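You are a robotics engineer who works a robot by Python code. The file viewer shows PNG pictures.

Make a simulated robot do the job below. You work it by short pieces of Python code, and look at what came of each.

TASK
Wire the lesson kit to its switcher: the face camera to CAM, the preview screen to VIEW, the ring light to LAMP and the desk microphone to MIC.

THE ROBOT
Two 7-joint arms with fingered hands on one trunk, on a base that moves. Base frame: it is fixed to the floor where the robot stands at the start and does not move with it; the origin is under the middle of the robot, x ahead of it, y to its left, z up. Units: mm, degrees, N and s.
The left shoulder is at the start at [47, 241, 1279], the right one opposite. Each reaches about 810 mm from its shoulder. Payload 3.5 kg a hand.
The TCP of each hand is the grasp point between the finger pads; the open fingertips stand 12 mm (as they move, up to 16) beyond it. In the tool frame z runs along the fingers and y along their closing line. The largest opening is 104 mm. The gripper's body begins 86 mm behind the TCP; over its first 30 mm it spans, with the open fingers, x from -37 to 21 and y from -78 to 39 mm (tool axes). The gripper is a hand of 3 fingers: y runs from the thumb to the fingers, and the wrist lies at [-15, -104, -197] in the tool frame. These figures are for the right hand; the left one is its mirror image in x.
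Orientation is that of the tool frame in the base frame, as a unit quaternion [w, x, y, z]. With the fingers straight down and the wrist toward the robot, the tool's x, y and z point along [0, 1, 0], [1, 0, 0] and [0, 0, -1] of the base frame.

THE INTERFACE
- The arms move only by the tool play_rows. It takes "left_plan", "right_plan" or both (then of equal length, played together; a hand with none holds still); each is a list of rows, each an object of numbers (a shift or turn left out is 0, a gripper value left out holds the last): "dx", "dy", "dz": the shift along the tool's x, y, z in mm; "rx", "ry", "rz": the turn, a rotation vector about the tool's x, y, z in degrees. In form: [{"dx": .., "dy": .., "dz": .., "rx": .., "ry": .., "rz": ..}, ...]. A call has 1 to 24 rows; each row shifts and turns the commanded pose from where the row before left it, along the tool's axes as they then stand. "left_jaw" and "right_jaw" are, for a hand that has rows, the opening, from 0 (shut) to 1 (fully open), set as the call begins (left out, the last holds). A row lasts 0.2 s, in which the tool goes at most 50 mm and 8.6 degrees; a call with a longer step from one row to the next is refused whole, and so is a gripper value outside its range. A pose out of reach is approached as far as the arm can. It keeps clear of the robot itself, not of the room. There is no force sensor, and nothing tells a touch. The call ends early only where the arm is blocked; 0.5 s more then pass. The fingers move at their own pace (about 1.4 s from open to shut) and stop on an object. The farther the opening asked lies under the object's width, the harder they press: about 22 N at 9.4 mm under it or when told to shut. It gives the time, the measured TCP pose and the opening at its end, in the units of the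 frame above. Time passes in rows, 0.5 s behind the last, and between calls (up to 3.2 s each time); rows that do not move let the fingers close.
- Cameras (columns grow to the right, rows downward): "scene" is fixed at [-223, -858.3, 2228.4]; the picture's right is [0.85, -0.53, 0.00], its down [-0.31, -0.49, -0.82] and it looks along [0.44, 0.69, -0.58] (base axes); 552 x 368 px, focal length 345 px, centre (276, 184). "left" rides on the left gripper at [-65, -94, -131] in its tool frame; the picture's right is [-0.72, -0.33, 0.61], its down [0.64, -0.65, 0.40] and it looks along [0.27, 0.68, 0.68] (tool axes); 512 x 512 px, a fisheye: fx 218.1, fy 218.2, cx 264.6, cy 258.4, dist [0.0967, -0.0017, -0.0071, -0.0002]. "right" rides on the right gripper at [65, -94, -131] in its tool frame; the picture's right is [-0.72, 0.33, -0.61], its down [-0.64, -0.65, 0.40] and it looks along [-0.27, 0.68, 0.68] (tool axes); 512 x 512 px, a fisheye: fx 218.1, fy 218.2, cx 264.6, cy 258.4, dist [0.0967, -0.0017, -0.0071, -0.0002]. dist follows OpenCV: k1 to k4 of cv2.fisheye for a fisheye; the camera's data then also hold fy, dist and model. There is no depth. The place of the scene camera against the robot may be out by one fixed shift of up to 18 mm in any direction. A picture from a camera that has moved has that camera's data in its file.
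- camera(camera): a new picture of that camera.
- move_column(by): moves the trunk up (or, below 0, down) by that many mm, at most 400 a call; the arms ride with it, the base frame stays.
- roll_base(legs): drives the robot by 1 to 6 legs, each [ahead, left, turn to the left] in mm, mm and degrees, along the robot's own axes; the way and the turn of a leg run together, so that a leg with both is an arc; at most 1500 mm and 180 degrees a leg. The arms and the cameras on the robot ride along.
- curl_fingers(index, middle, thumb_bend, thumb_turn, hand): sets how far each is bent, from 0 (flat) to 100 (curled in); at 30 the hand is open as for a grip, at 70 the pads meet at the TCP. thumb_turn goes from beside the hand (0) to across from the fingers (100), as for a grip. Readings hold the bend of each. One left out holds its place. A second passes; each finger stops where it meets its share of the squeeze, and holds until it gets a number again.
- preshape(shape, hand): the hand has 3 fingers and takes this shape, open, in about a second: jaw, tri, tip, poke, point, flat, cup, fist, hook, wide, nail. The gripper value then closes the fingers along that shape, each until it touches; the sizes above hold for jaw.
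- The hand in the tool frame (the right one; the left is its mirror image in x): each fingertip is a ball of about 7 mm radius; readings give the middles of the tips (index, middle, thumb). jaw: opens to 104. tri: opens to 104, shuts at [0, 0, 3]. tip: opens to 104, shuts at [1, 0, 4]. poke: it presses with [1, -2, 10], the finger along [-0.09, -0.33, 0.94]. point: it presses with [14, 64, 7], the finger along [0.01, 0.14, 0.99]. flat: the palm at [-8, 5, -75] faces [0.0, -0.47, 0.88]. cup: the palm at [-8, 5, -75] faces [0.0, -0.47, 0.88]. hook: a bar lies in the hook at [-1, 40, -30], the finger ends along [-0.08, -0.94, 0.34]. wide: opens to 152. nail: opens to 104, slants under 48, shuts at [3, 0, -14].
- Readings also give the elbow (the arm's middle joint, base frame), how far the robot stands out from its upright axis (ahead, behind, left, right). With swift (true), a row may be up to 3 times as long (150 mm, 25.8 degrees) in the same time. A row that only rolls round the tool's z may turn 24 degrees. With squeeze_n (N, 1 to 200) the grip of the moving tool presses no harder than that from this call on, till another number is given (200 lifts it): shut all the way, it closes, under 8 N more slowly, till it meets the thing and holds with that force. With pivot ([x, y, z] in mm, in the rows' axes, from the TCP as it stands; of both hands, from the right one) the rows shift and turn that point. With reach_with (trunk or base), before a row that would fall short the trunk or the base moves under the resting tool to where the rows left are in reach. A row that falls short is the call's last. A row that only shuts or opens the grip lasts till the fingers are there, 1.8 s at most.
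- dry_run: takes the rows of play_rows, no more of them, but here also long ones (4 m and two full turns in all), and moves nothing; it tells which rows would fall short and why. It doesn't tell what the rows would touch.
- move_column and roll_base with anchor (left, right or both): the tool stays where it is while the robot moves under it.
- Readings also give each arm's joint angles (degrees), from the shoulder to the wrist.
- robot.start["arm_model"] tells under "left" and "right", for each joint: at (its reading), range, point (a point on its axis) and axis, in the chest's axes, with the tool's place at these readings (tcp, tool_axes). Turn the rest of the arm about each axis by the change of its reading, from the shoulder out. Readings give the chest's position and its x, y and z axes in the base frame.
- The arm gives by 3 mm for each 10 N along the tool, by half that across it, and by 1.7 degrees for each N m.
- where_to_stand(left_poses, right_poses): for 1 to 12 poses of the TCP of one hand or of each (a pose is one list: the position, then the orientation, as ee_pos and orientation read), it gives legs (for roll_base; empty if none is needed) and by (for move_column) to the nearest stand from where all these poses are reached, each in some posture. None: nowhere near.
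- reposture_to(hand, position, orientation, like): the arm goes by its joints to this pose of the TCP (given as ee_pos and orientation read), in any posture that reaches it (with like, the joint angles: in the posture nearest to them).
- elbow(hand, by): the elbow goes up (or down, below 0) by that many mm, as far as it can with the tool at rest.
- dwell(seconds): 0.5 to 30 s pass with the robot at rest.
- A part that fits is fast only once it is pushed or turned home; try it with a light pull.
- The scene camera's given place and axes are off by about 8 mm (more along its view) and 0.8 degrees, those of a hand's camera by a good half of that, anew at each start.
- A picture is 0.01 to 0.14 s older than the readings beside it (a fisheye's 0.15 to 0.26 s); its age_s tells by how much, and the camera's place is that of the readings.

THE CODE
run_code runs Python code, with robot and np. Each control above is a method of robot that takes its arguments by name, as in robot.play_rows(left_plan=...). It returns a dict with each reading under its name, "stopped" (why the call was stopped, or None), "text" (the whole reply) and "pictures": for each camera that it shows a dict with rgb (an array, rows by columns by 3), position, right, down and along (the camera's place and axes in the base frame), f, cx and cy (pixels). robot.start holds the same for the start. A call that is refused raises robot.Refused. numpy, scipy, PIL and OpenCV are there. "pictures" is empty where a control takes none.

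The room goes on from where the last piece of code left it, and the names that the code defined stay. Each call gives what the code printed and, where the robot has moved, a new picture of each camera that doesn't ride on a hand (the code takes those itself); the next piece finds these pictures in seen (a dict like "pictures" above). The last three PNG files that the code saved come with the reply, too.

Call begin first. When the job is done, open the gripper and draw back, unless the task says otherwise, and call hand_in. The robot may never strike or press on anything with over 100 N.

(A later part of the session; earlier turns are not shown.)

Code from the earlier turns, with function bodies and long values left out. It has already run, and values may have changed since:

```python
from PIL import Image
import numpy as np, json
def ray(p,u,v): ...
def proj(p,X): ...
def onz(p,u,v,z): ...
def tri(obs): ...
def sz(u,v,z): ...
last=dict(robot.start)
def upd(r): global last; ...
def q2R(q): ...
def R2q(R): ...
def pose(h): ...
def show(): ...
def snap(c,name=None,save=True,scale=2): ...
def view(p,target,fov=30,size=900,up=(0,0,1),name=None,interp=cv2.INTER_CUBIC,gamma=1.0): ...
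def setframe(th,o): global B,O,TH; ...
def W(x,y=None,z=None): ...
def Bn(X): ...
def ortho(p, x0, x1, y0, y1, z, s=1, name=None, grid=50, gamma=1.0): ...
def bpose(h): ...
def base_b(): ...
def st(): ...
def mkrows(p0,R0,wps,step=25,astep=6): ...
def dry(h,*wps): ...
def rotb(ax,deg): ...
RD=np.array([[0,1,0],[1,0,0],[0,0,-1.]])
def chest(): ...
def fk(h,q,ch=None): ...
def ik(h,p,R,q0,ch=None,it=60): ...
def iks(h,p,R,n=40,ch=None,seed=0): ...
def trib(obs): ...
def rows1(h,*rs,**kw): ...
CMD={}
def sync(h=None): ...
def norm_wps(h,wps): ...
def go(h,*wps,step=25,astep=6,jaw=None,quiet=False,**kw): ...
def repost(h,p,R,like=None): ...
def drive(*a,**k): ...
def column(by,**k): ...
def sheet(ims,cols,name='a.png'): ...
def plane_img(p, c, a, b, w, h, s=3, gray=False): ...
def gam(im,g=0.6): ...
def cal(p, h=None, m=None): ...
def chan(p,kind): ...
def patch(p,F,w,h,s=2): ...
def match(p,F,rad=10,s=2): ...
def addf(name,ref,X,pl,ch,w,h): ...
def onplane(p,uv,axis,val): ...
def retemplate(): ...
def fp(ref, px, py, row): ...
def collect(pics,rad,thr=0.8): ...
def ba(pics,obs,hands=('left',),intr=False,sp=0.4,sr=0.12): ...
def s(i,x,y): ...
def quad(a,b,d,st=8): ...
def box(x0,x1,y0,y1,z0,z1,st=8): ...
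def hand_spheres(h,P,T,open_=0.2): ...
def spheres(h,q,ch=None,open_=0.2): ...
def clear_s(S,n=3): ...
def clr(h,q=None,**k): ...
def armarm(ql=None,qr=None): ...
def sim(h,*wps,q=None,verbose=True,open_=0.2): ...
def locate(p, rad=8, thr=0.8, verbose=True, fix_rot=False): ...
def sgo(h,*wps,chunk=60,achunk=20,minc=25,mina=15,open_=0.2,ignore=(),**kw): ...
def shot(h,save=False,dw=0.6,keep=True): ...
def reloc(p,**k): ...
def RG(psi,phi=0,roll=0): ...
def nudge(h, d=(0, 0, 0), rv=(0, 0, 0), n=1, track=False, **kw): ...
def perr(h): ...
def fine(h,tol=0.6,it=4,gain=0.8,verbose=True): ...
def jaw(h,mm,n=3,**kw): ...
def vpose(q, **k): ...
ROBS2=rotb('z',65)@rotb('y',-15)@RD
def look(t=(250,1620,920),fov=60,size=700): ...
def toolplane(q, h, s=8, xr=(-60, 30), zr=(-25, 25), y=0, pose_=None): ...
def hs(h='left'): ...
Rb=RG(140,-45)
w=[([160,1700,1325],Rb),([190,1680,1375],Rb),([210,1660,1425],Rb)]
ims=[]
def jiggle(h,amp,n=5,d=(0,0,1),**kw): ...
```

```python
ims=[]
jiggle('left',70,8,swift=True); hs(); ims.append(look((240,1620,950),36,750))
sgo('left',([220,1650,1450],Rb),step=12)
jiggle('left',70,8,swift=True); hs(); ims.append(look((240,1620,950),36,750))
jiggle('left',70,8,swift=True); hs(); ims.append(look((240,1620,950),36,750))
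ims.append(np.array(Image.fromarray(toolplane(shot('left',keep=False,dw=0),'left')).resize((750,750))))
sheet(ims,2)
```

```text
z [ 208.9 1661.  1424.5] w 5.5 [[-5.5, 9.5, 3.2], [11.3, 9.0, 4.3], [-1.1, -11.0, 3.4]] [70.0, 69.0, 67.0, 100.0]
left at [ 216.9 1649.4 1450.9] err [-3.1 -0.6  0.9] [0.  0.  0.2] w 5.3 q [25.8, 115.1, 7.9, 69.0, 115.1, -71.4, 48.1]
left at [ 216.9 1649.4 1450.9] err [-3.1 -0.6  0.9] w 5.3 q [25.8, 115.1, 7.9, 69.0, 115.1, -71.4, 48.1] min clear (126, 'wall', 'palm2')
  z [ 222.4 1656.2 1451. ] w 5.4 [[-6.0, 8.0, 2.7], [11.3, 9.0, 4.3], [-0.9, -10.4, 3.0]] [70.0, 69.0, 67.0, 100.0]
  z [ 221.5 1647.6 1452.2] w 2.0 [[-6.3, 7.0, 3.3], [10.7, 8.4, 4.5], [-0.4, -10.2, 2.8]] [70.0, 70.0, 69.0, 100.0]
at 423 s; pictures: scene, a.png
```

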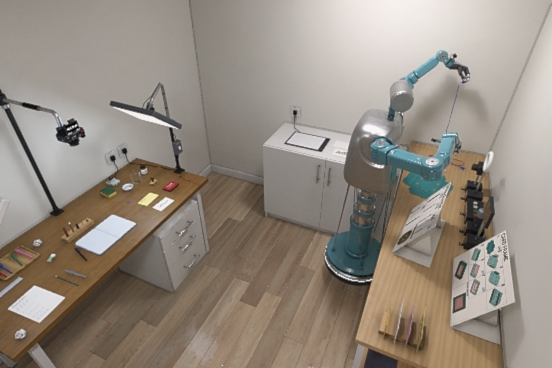

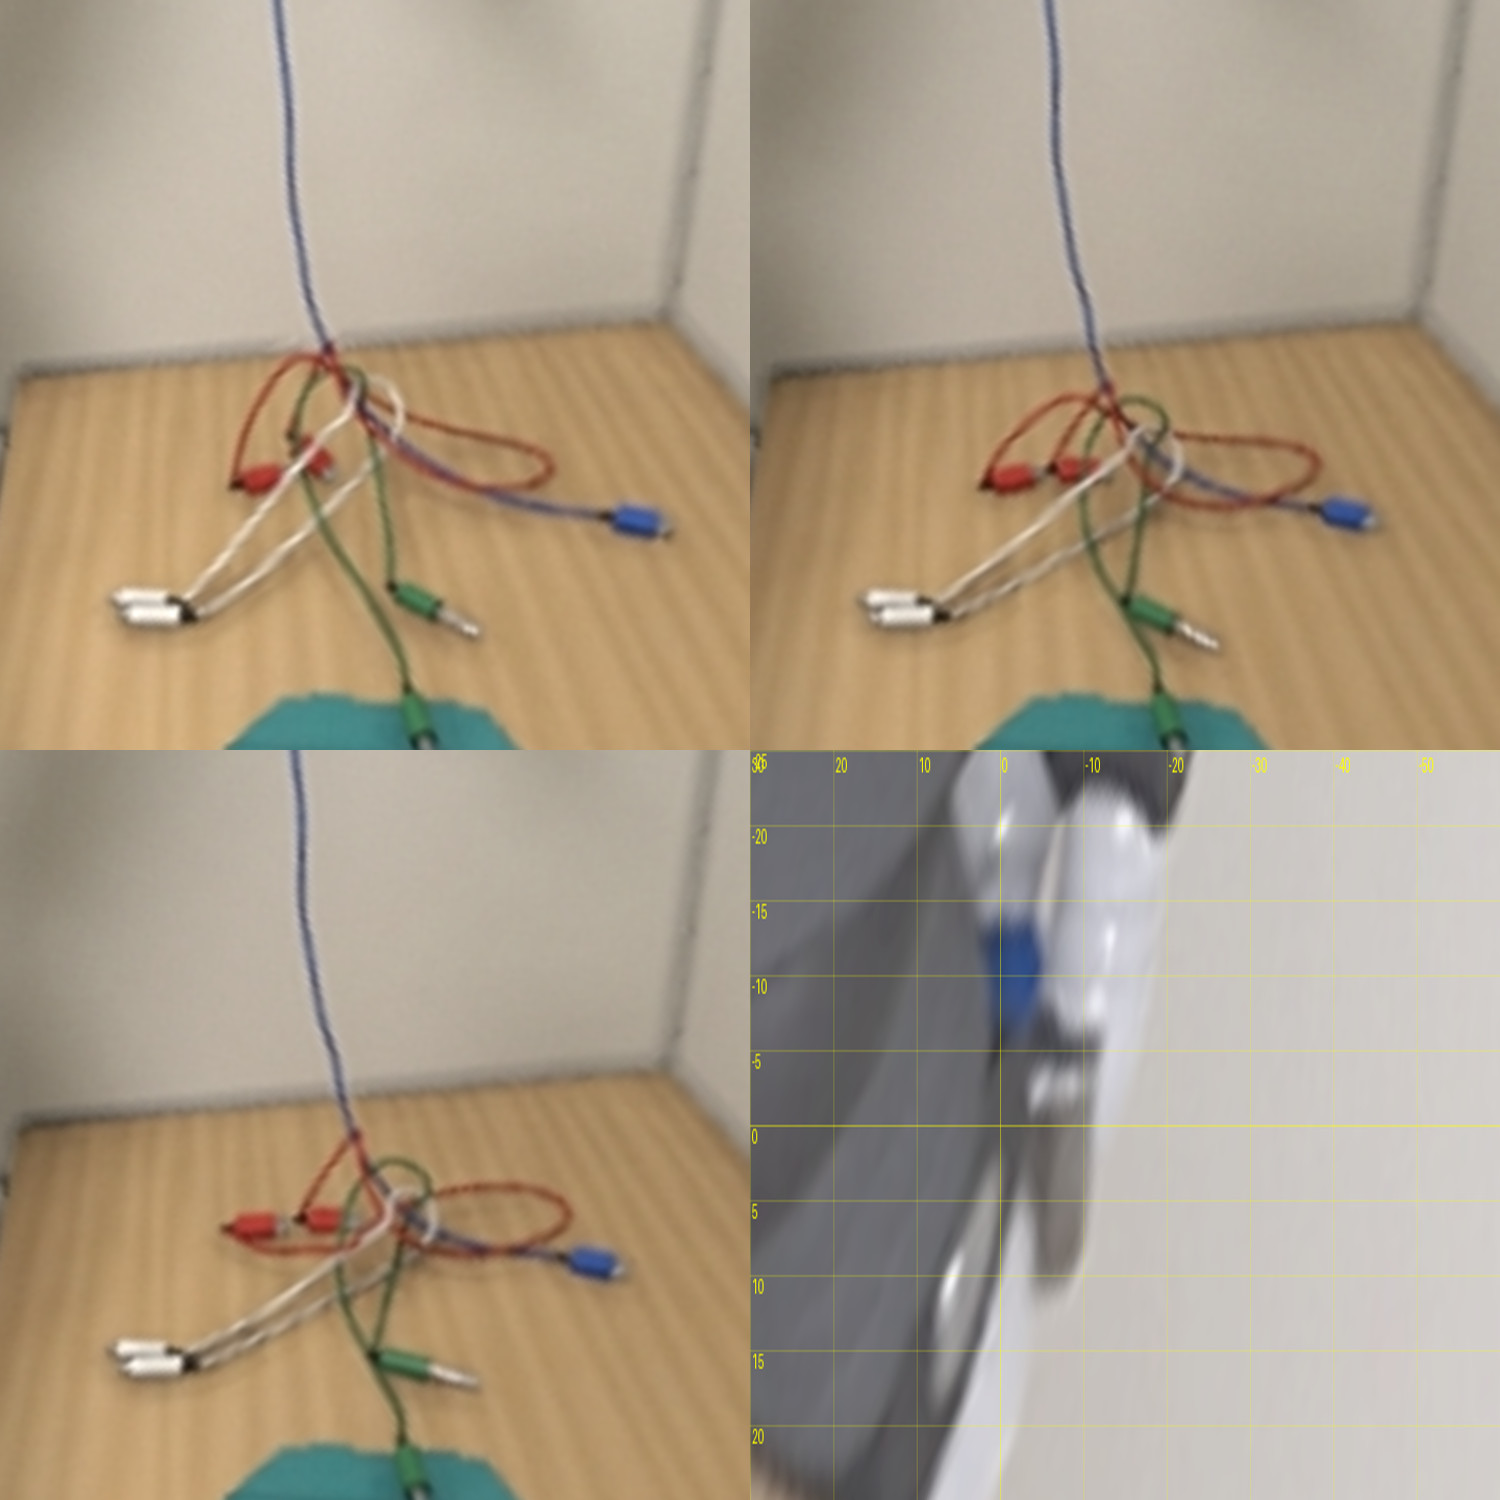

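```python
sgo('right',([200,980,1260],rotb('z',55)@rotb('y',-15)@RD))
w=[([220,1560,1350],RG(130,-45)),([220,1400,1160],RG(100,-40)),([220,1290,980],RG(85,-20)),([220,1250,900],RG(85,-15))]
sim('left',*w)
sgo('left',*w,step=15,astep=4,chunk=90,ignore=('table',)); hs()
go('left',([220,1250,868],RG(85,-15)),step=5); hs()
jaw('left',28,n=4)
go('left',([220,1250,930],RG(85,-15)),step=12)
sgo('left',([270,1320,945],RG(90)))
a=shot('left',keep=False,save=True)
ortho(a,120,320,1150,1400,862,5,'a.png',20)
```

```text
right at [ 198.8  979.8 1261.1] err [-1.2 -0.2  1.1] w 16.0 q [110.5, 52.6, -74.9, 128.4, 92.1, -58.3, 29.8] min clear (153, 'card', 'thumb2')
[ 220. 1560. 1350.] ok q [32, 75, 33, 100, 81, -96, 59] margin 19 clear (141, 'wall', 'wrist') arms (410, 'upper', 'cam')
[ 220. 1400. 1160.] ok q [15, 45, 32, 123, 77, -94, 41] margin 21 clear (140, 'cab', 'upper') arms (396, 'cam', 'finger')
[ 220. 1290.  980.] ok q [5, 35, 0, 129, 46, -81, 27] margin 15 clear (88, 'cab', 'upper') arms (301, 'cam', 'finger')
[ 220. 1250.  900.] ok q [2, 28, -12, 123, 28, -72, 26] margin 21 clear (57, 'table', 'finger') arms (300, 'cam', 'finger')
left at [ 220.  1250.9  901.7] err [0.  0.9 1.7] w 3.1 q [2.1, 29.7, -12.7, 123.6, 27.9, -71.5, 27.3] min clear (68, 'cab', 'upper')
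  z [ 220.  1250.9  901.7] w 3.1 [[-6.1, 7.5, 3.9], [11.3, 8.1, 4.1], [-1.2, -9.1, 2.9]] [70.0, 70.0, 69.0, 100.0]
left at [ 219.8 1253.1  868.2] err [-0.2  3.1  0.2] [ 0.3 -0.2 -0.1] w 3.1 q [0.1, 28.7, -13.8, 118.7, 26.5, -65.4, 25.2]
  z [ 219.8 1253.1  868.2] w 3.1 [[-6.1, 7.5, 3.9], [11.3, 8.1, 4.1], [-1.2, -9.1, 2.9]] [70.0, 70.0, 69.0, 100.0]
left at [ 218.9 1252.6  930. ] err [-1.1  2.6  0. ] [ 0.3 -0.2 -0.1] w 28.4 q [4.4, 30.8, -11.6, 127.2, 29.9, -76.6, 29.1]
left at [ 272.9 1321.1  944.4] err [ 2.9  1.1 -0.6] [0.3 0.  0. ] w 28.4 q [16.7, 33.4, -15.1, 119.6, 22.1, -85.1, 27.3]
left at [ 272.9 1321.1  944.4] err [ 2.9  1.1 -0.6] w 28.4 q [16.7, 33.4, -15.1, 119.6, 22.1, -85.1, 27.3] min clear (58, 'camhead', 'knuckle')
at 448 s; pictures: scene, left.png, a.png
```

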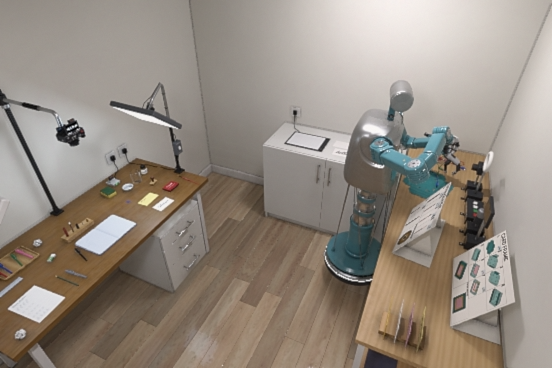

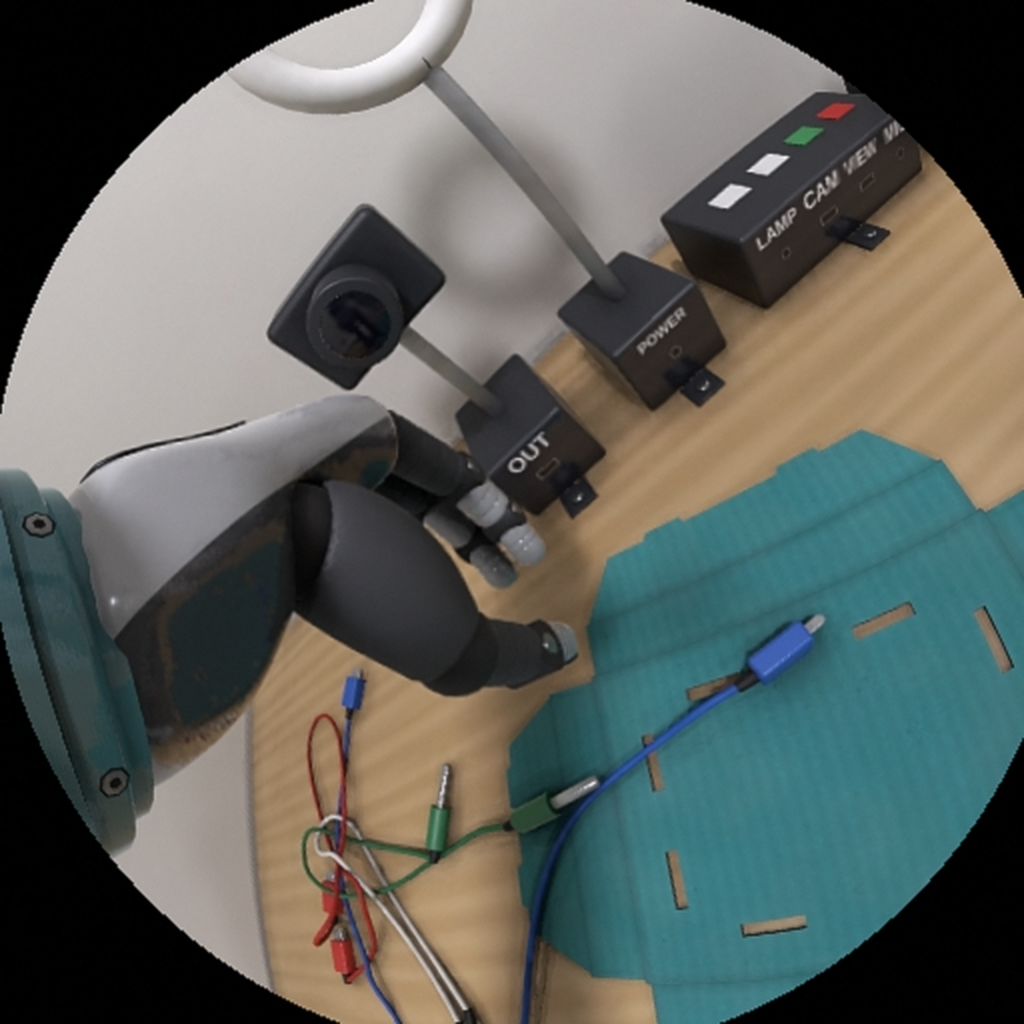

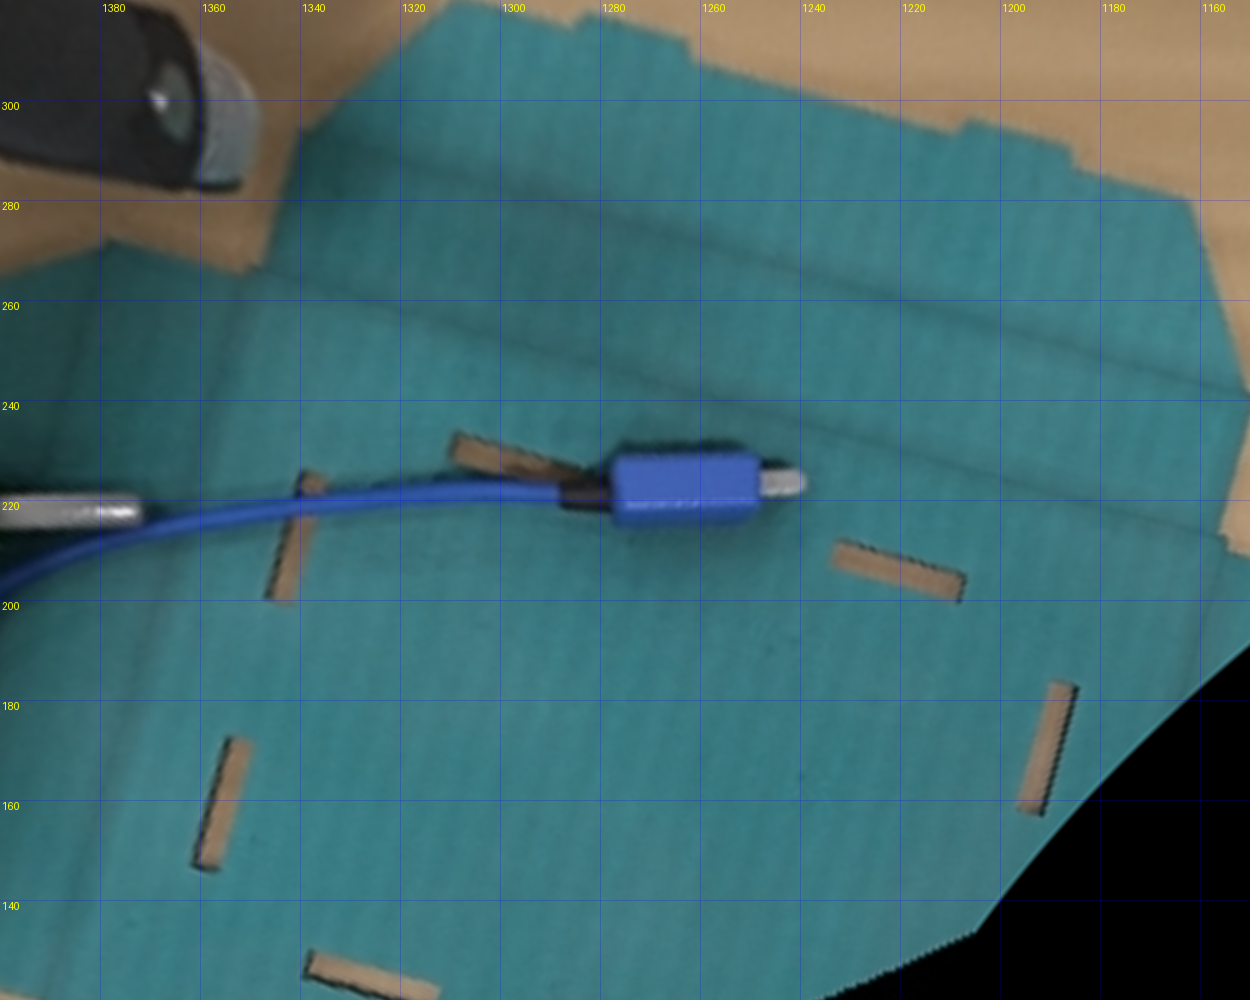

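```python
r=upd(robot.elbow(hand='left',by=200)); print(last['left_joint angles'],Bn(last['left_elbow']),bpose('left')[0]); sync('left')
sgo('left',([280,1500,970],RG(90)),([340,1680,960],RG(90)),chunk=100)
a=shot('left',keep=False,save=True)
ortho(a,30,480,1400,1780,858,3.2,'a.png',50)
```

```text
[77.7, 63.2, -98.5, 119.5, 34.2, -59.0, 74.8] [  14.7 1550.5 1228. ] [ 272.8 1320.8  944.4]
left at [ 276.4 1498.   971.9] err [-3.6 -2.   1.9] [-0.3 -0.   0.2] w 28.4 q [79.8, 83.1, -95.4, 104.5, 61.8, -38.4, 35.4]
left at [ 306.7 1589.3  965.4] err [-3.3 -0.7  0.4] [-0.4 -0.1 -0.1] w 28.4 q [84.8, 79.1, -100.6, 81.0, 90.2, -33.1, 2.4]
left at [ 339.8 1678.7  960.8] err [-0.2 -1.3  0.8] w 28.4 q [76.6, 65.0, -89.2, 40.6, 119.9, -42.7, -38.2] min clear (92, 'camhead', 'knuckle')
at 456 s; pictures: scene, left.png, a.png
```

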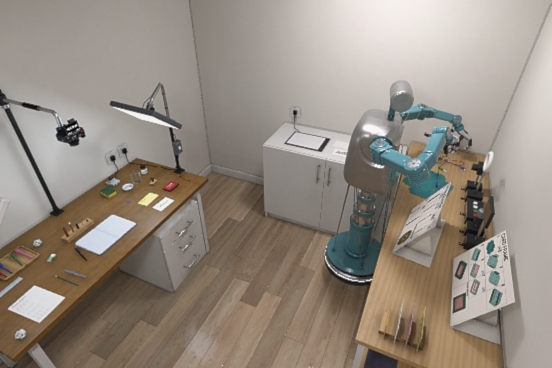

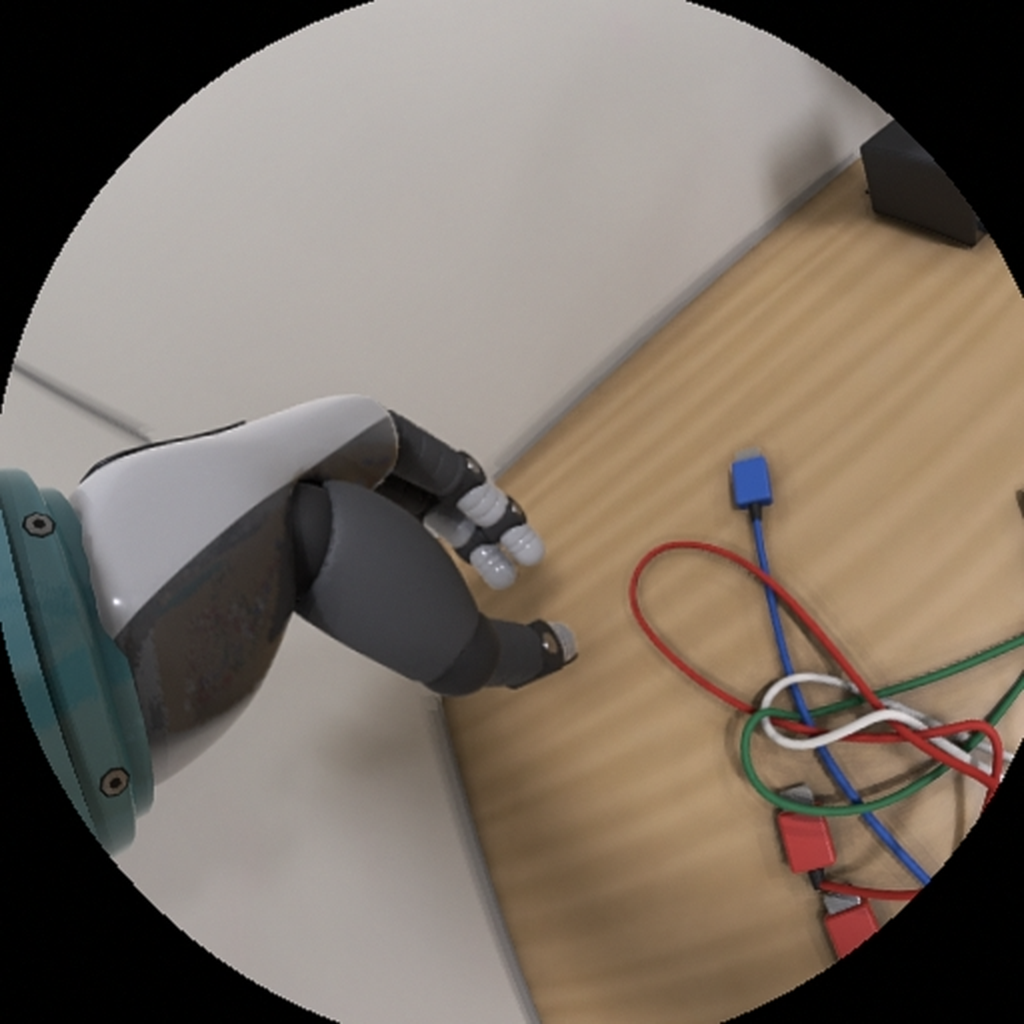

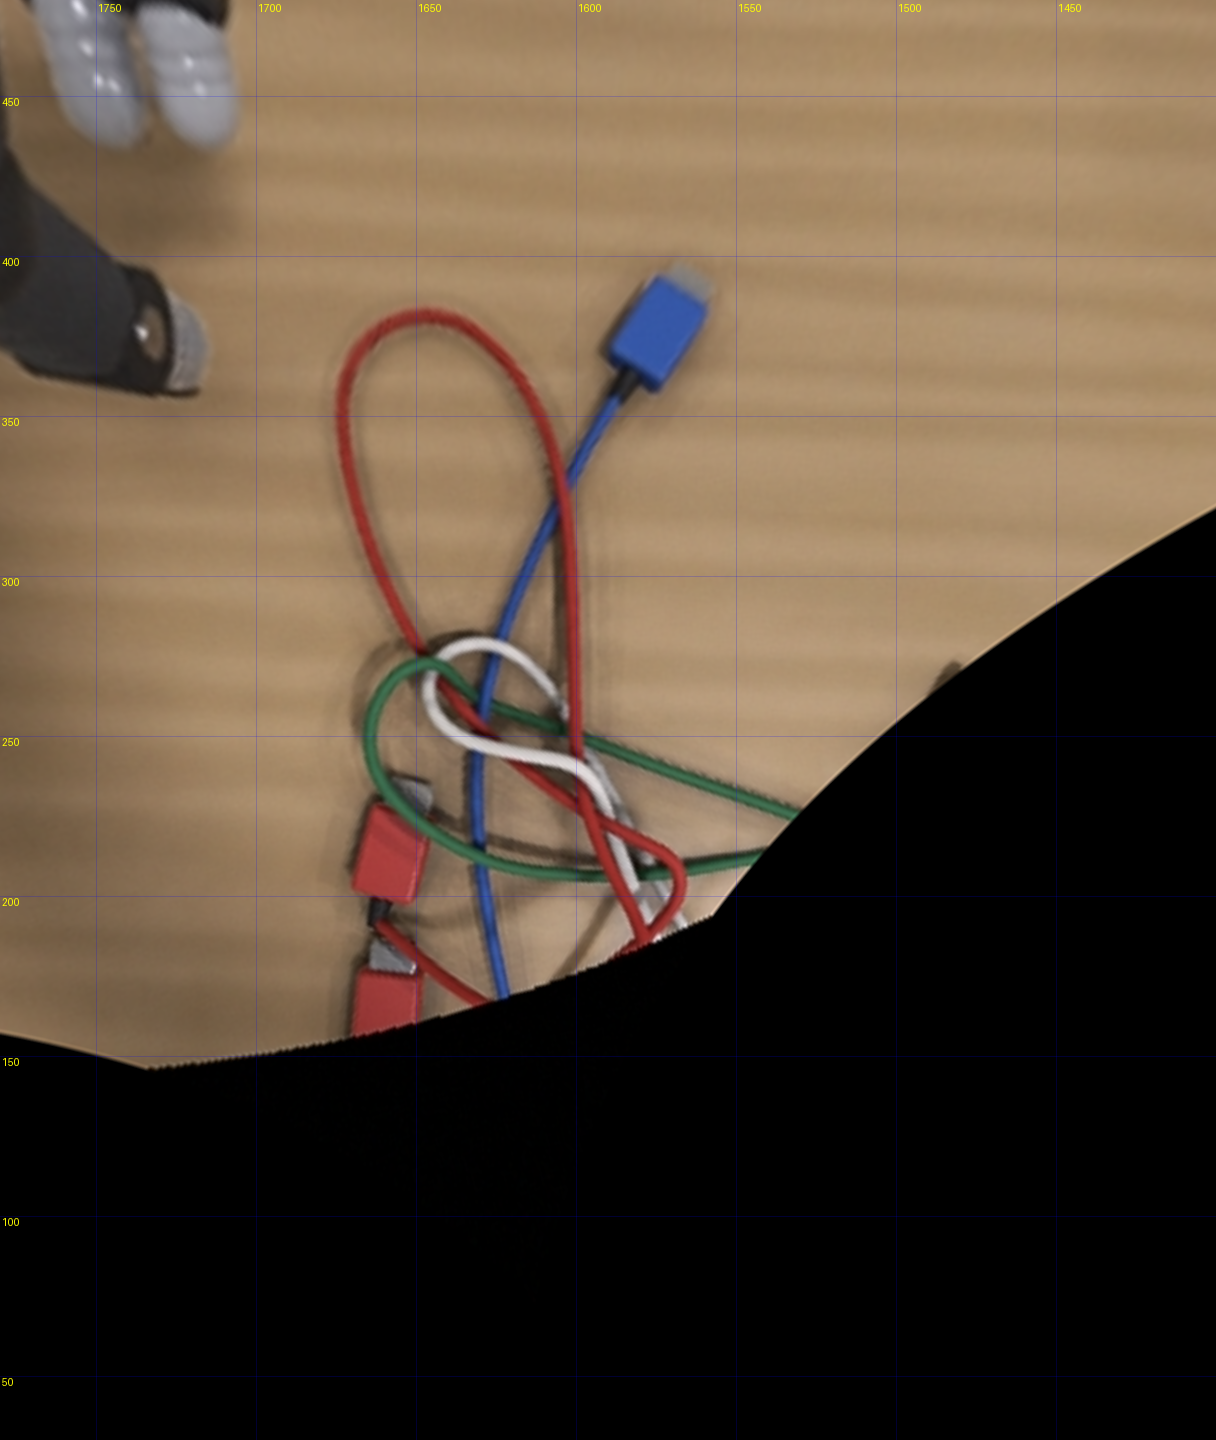

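```python
sgo('left',([230,1680,960],RG(90)),chunk=120)
b=shot('left',keep=False,save=True)
ortho(b,20,340,1400,1720,860,4.4,'a.png',50)
```

```text
left at [ 230.6 1678.6  960.4] err [ 0.6 -1.4  0.4] w 28.4 q [71.2, 89.4, -90.9, 74.4, 115.6, -32.5, -29.4] min clear (103, 'wall', 'wrist')
at 459 s; pictures: scene, left.png, a.png
```

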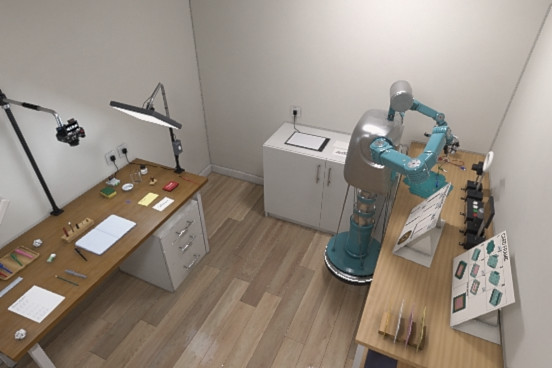

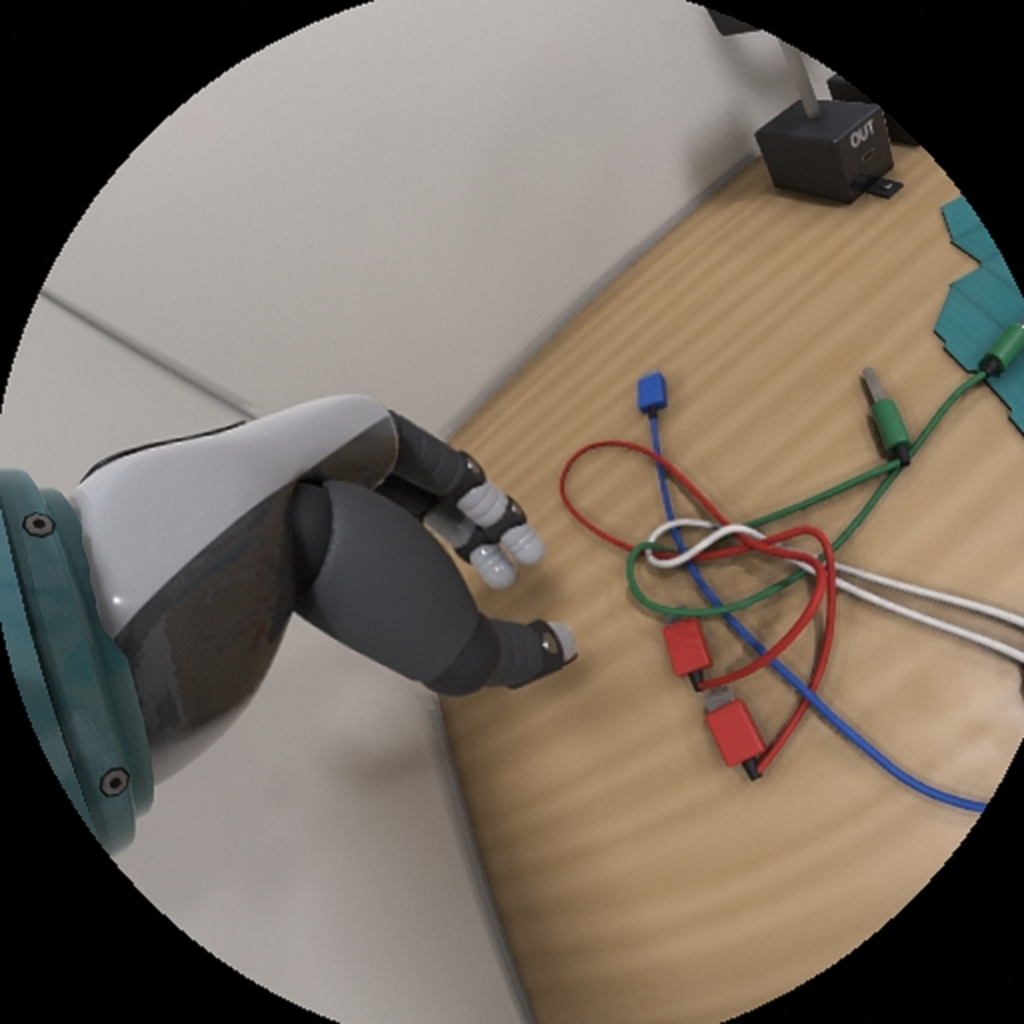

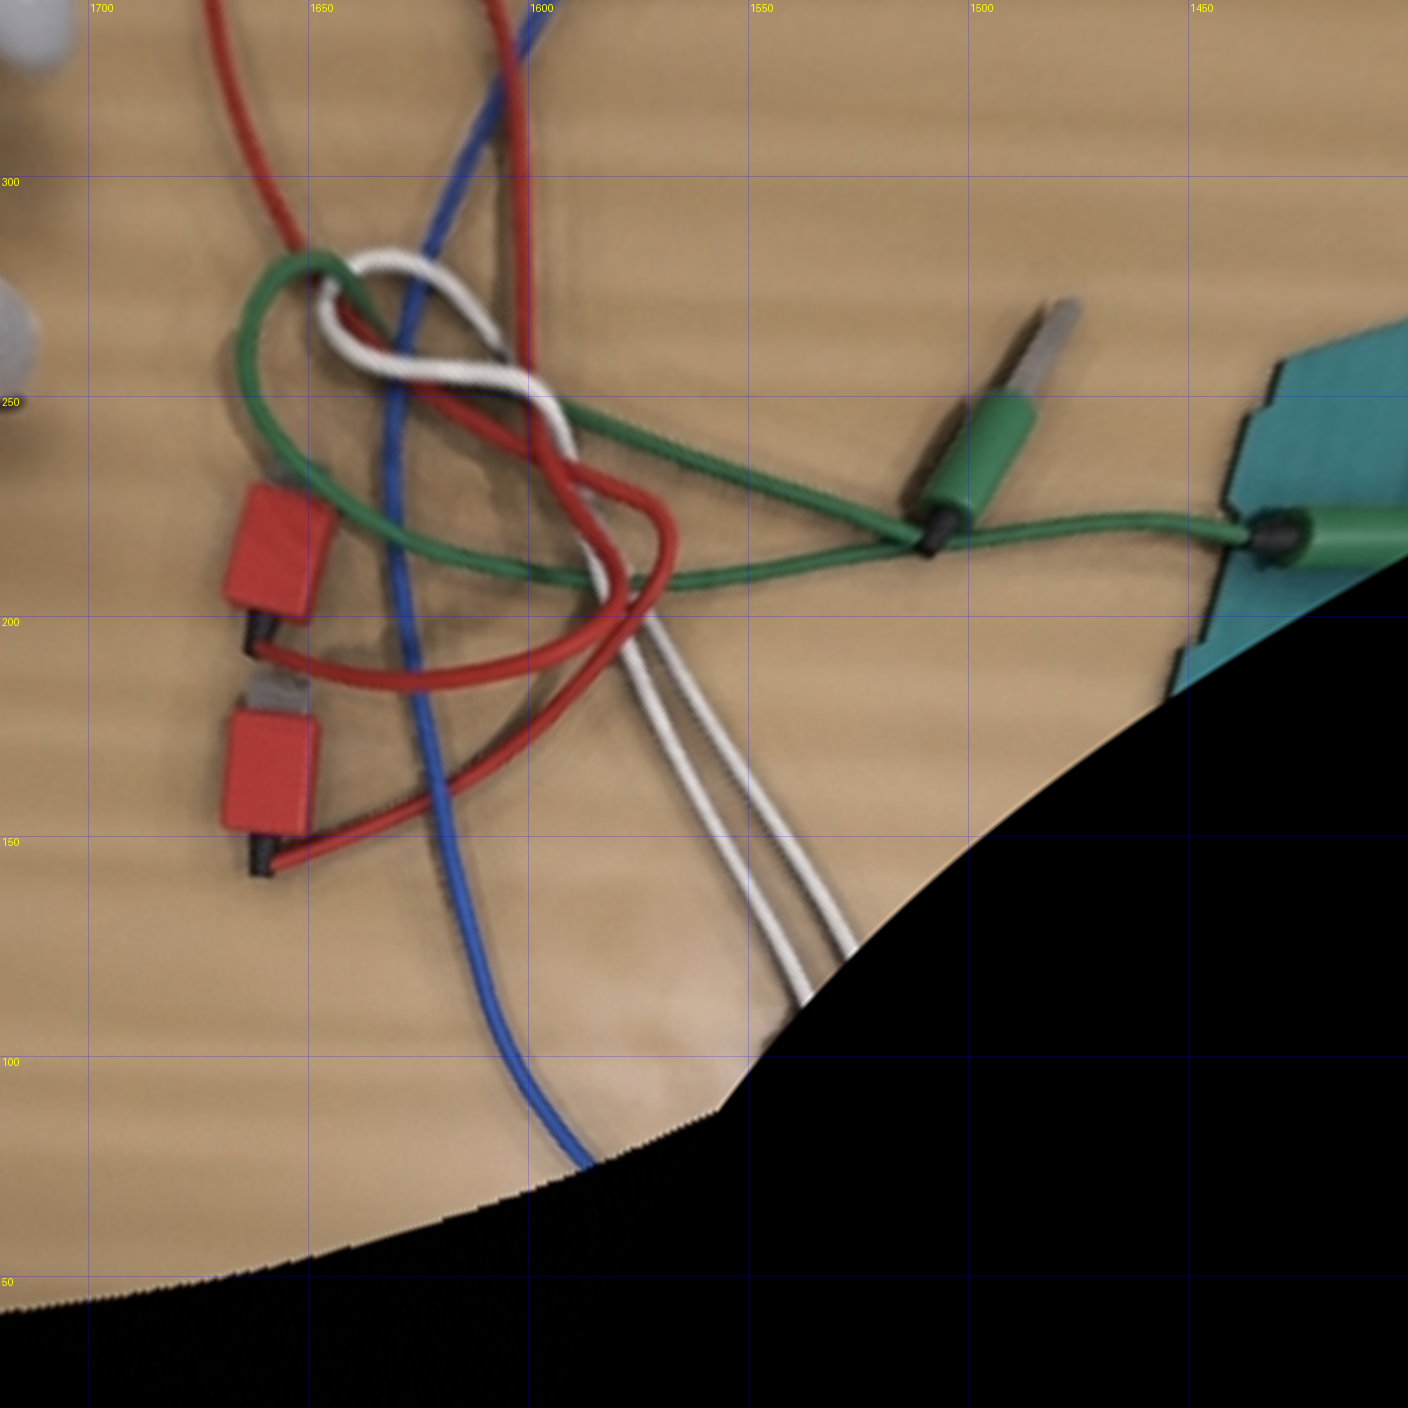

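```python
R=RG(92,-10); P=np.array([222.5,1263,0.])-np.r_[R[:2,0]*1.5,0]
sgo('left',([230,1450,980],RG(90)),(P+[0,0,920],R),(P+[0,0,885],R),chunk=100,ignore=('table',))
fine('left',tol=1.2,it=2)
go('left',(P+[0,0,867.5],R),step=5)
jaw('left',0,n=8,squeeze_n=22); hs()
go('left',(P+[0,10,900],R),step=8); hs()
im0=toolplane(shot('left',keep=False),'left')
sgo('left',([200,1400,1050],RG(110,-35)),([170,1550,1250],RG(135,-45)),([180,1640,1440],Rb),step=15,astep=4,chunk=100); hs()
sgo('right',([228,1081,1200],ROBS2),chunk=100)
ims=[look((240,1620,950),36,750),np.array(Image.fromarray(im0).resize((750,750)))]
sheet(ims,2)
```

```text
left at [ 228.2 1525.2  976.1] err [-1.8 -1.5  2.8] [-0.1  0.   0. ] w 28.4 q [69.0, 93.3, -86.3, 110.4, 64.8, -35.0, 30.3]
left at [ 228.6 1451.   982.8] err [-1.4  1.   2.8] [-0.1  0.   0. ] w 28.4 q [68.6, 89.0, -84.3, 121.9, 50.2, -45.1, 49.8]
left at [ 226.2 1353.7  952.8] err [-0.1 -2.   2.8] [-0.   0.1 -0.5] w 28.4 q [67.0, 77.5, -88.8, 128.1, 34.8, -52.1, 71.8]
left at [ 219.2 1259.3  887.8] err [-3.3 -2.2  2.8] [-0.1  0.4 -0.3] w 28.4 q [57.0, 60.5, -90.4, 123.8, 17.7, -57.2, 89.6]
left at [ 219.2 1259.3  887.8] err [-3.3 -2.2  2.8] w 28.4 q [57.0, 60.5, -90.4, 123.8, 17.7, -57.2, 89.6] min clear (110, 'camhead', 'knuckle')
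fine left [ 222.6 1260.3  884.5] res [ 0.  -1.2 -0.5] [ 0.  -0.   0.1] its 1
left at [ 221.4 1262.8  866.5] err [-1.1  1.2 -1. ] [-0.  -0.1 -0.1] w 28.4 q [54.3, 59.4, -90.5, 120.7, 14.3, -55.1, 90.9]
  z [ 221.4 1262.8  866.5] w 6.5 [[-4.8, 10.4, 3.8], [9.6, 9.7, 4.1], [-0.8, -10.1, 4.0]] [68.0, 68.0, 68.0, 100.0]
left at [ 223.8 1273.3  897.9] err [ 1.2  1.8 -2.1] [ 0.1 -0.1  0.1] w 6.5 q [57.2, 63.2, -88.9, 125.0, 19.5, -56.4, 87.9]
  z [ 223.8 1273.3  897.9] w 6.5 [[-4.8, 10.4, 3.8], [9.6, 9.7, 4.1], [-0.8, -10.1, 4.0]] [68.0, 68.0, 68.0, 100.0]
left at [ 200.3 1402.8 1048.6] err [ 0.3  2.8 -1.4] [ 0.  -0.1  0.3] w 6.4 q [62.8, 103.9, -80.9, 132.5, 53.0, -23.0, 83.8]
left at [ 178.  1502.8 1184.7] err [-2.   2.8  1.4] [ 0.2 -0.1 -0.1] w 6.2 q [65.4, 124.8, -65.4, 128.5, 100.3, -26.4, 58.5]
left at [ 178.6 1642.4 1438.4] err [-1.4  2.4 -1.6] [-0.1 -0.1 -0.2] w 6.1 q [43.6, 118.8, -11.2, 78.1, 119.7, -69.0, 48.0]
left at [ 178.6 1642.4 1438.4] err [-1.4  2.4 -1.6] w 6.1 q [43.6, 118.8, -11.2, 78.1, 119.7, -69.0, 48.0] min clear (129, 'camhead', 'finger')
  z [ 178.6 1642.4 1438.4] w 6.1 [[-5.0, 10.4, 3.2], [10.0, 8.2, 4.6], [-0.8, -10.1, 4.0]] [69.0, 69.0, 68.0, 100.0]
right at [ 229.2 1079.5 1199.9] err [ 1.2 -1.5 -0.1] w 16.0 q [101.0, 34.2, -80.7, 117.1, 81.3, -50.5, 25.2] min clear (153, 'card', 'thumb2')
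at 489 s; pictures: scene, a.png
```

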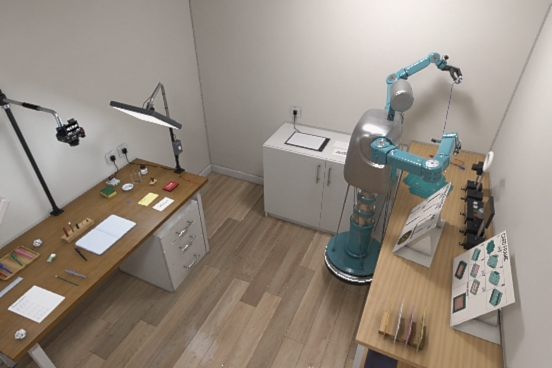

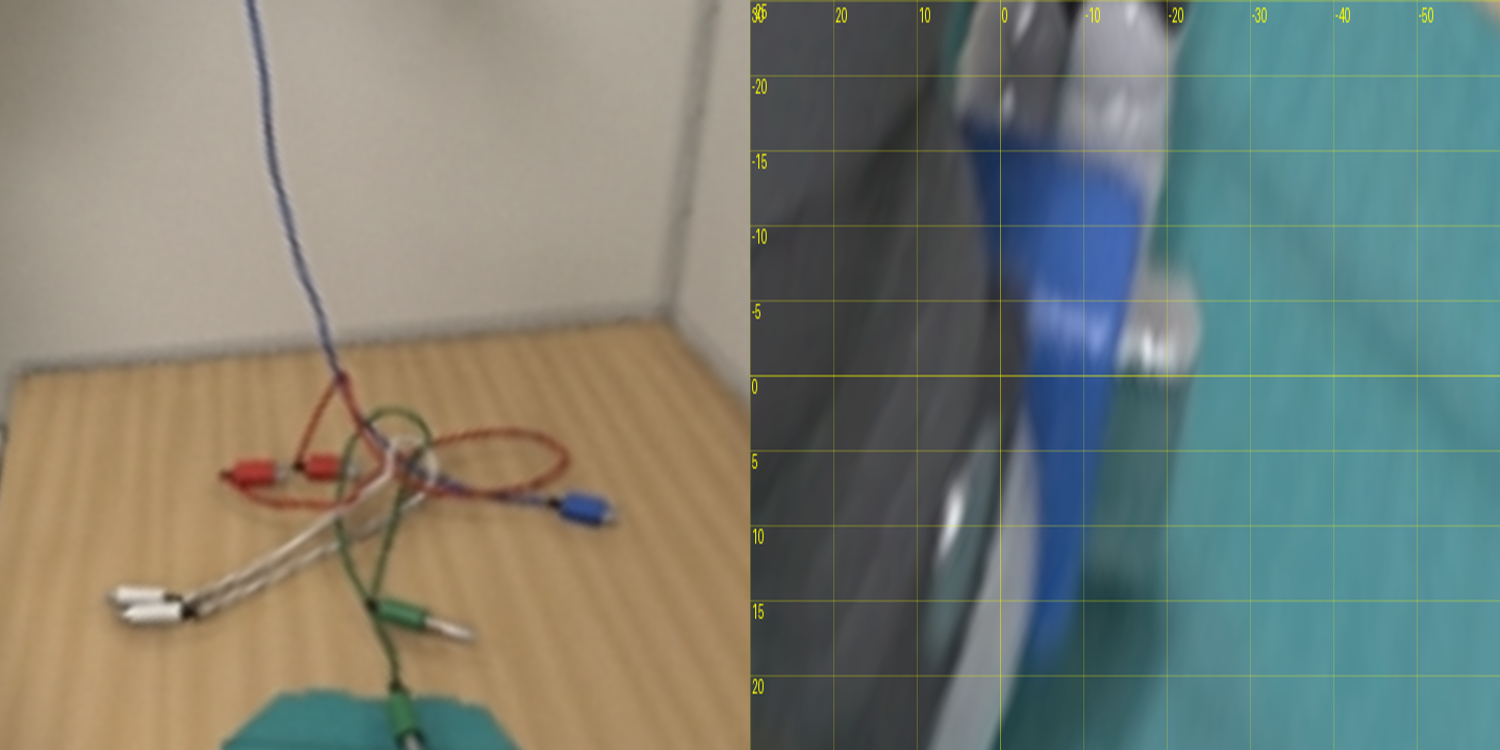

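```python
ims=[]
for z in [1480,1515,1550]:
    sgo('left',([185,1630,z],Rb),step=12)
    jiggle('left',65,6,swift=True); hs(); ims.append(look((240,1620,950),36,750))
    if last['left_width']<3.5: break
ims.append(np.array(Image.fromarray(toolplane(shot('left',keep=False,dw=0),'left')).resize((750,750))))
sheet(ims,2)
```

```text
left at [ 182.5 1632.5 1478.4] err [-2.5  2.5 -1.6] [-0.1 -0.1 -0.1] w 6.1 q [33.3, 122.5, -1.3, 71.6, 123.5, -71.8, 47.6]
left at [ 182.5 1632.5 1478.4] err [-2.5  2.5 -1.6] w 6.1 q [33.3, 122.5, -1.3, 71.6, 123.5, -71.8, 47.6] min clear (145, 'wall', 'knuckle')
  z [ 183.2 1625.7 1474.2] w 5.7 [[-5.0, 10.4, 3.2], [11.9, 8.7, 3.4], [-0.8, -10.1, 4.0]] [69.0, 68.0, 68.0, 100.0]
left at [ 183.4 1629.3 1510.6] err [-1.6 -0.7 -4.4] [ 0.  -0.1  0.2] w 5.7 q [24.4, 124.2, 9.7, 62.2, 123.6, -77.3, 46.0]
left at [ 183.4 1629.3 1510.6] err [-1.6 -0.7 -4.4] w 5.7 q [24.4, 124.2, 9.7, 62.2, 123.6, -77.3, 46.0] min clear (146, 'wall', 'knuckle')
  z [ 185.2 1628.1 1515.7] w 6.1 [[-6.6, 9.3, 3.1], [11.1, 10.1, 4.0], [0.9, -10.6, 2.8]] [70.0, 68.0, 69.0, 100.0]
left at [ 181.4 1630.8 1548.4] err [-3.6  0.8 -1.6] [ 0.  -0.1  0.2] w 5.7 q [14.1, 128.5, 18.5, 48.5, 126.3, -82.7, 41.5]
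left at [ 181.4 1630.8 1548.4] err [-3.6  0.8 -1.6] w 5.7 q [14.1, 128.5, 18.5, 48.5, 126.3, -82.7, 41.5] min clear (143, 'wall', 'knuckle')
  z [ 181.8 1628.2 1549.8] w 5.7 [[-5.1, 10.5, 2.8], [10.6, 8.3, 4.4], [-0.5, -9.1, 3.2]] [69.0, 69.0, 68.0, 100.0]
at 508 s; pictures: scene, a.png
```

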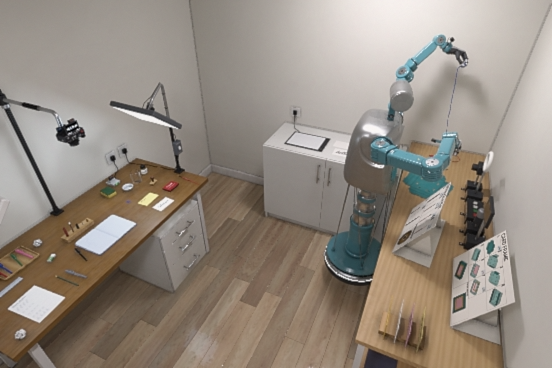

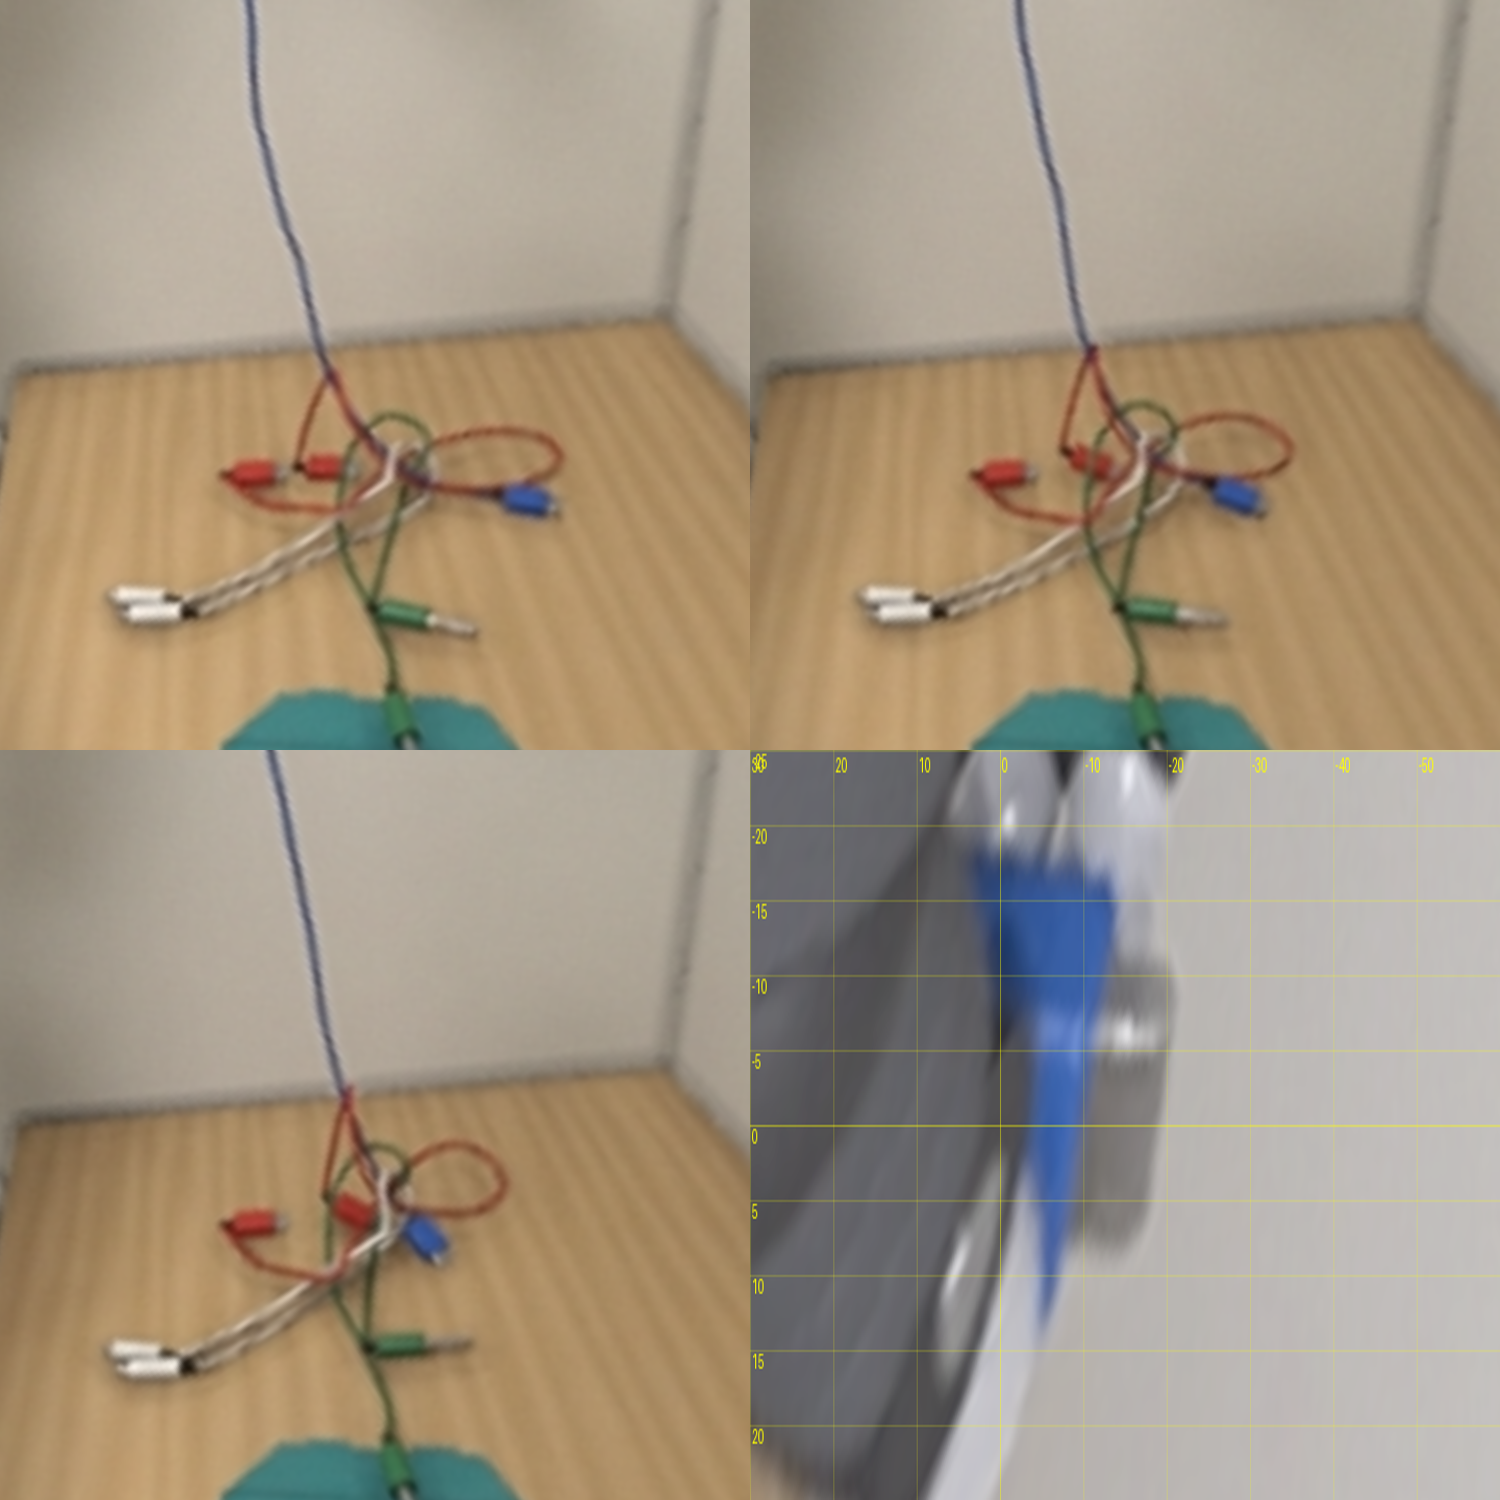

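```python
ims=[]
jiggle('left',65,6,swift=True); hs(); ims.append(look((240,1620,950),36,750))
for k in range(2):
    column(35); print(bpose('left')[0])
    jiggle('left',65,8,swift=True); hs(); ims.append(look((240,1620,950),36,750))
    if last['left_width']<3.5: break
ims.append(np.array(Image.fromarray(toolplane(shot('left',keep=False,dw=0),'left')).resize((750,750))))
sheet(ims,2)
```

```text
z [ 180.5 1632.4 1550.2] w 6.3 [[-5.2, 9.1, 3.1], [9.9, 8.3, 2.4], [-1.1, -9.3, 2.6]] [70.0, 70.0, 68.0, 100.0]
[ 183.8 1628.6 1583.9]
  z [ 183.8 1632.2 1583.2] w 6.3 [[-5.8, 8.7, 3.5], [10.5, 7.9, 3.3], [-0.2, -8.3, 1.6]] [70.0, 70.0, 68.0, 100.0]
[ 184.3 1629.7 1617.6]
  z [ 184.5 1636.6 1622.5] w 6.2 [[-5.8, 8.7, 3.5], [10.5, 7.9, 3.3], [-1.0, -7.3, 1.6]] [70.0, 70.0, 69.0, 100.0]
at 526 s; pictures: scene, a.png
```

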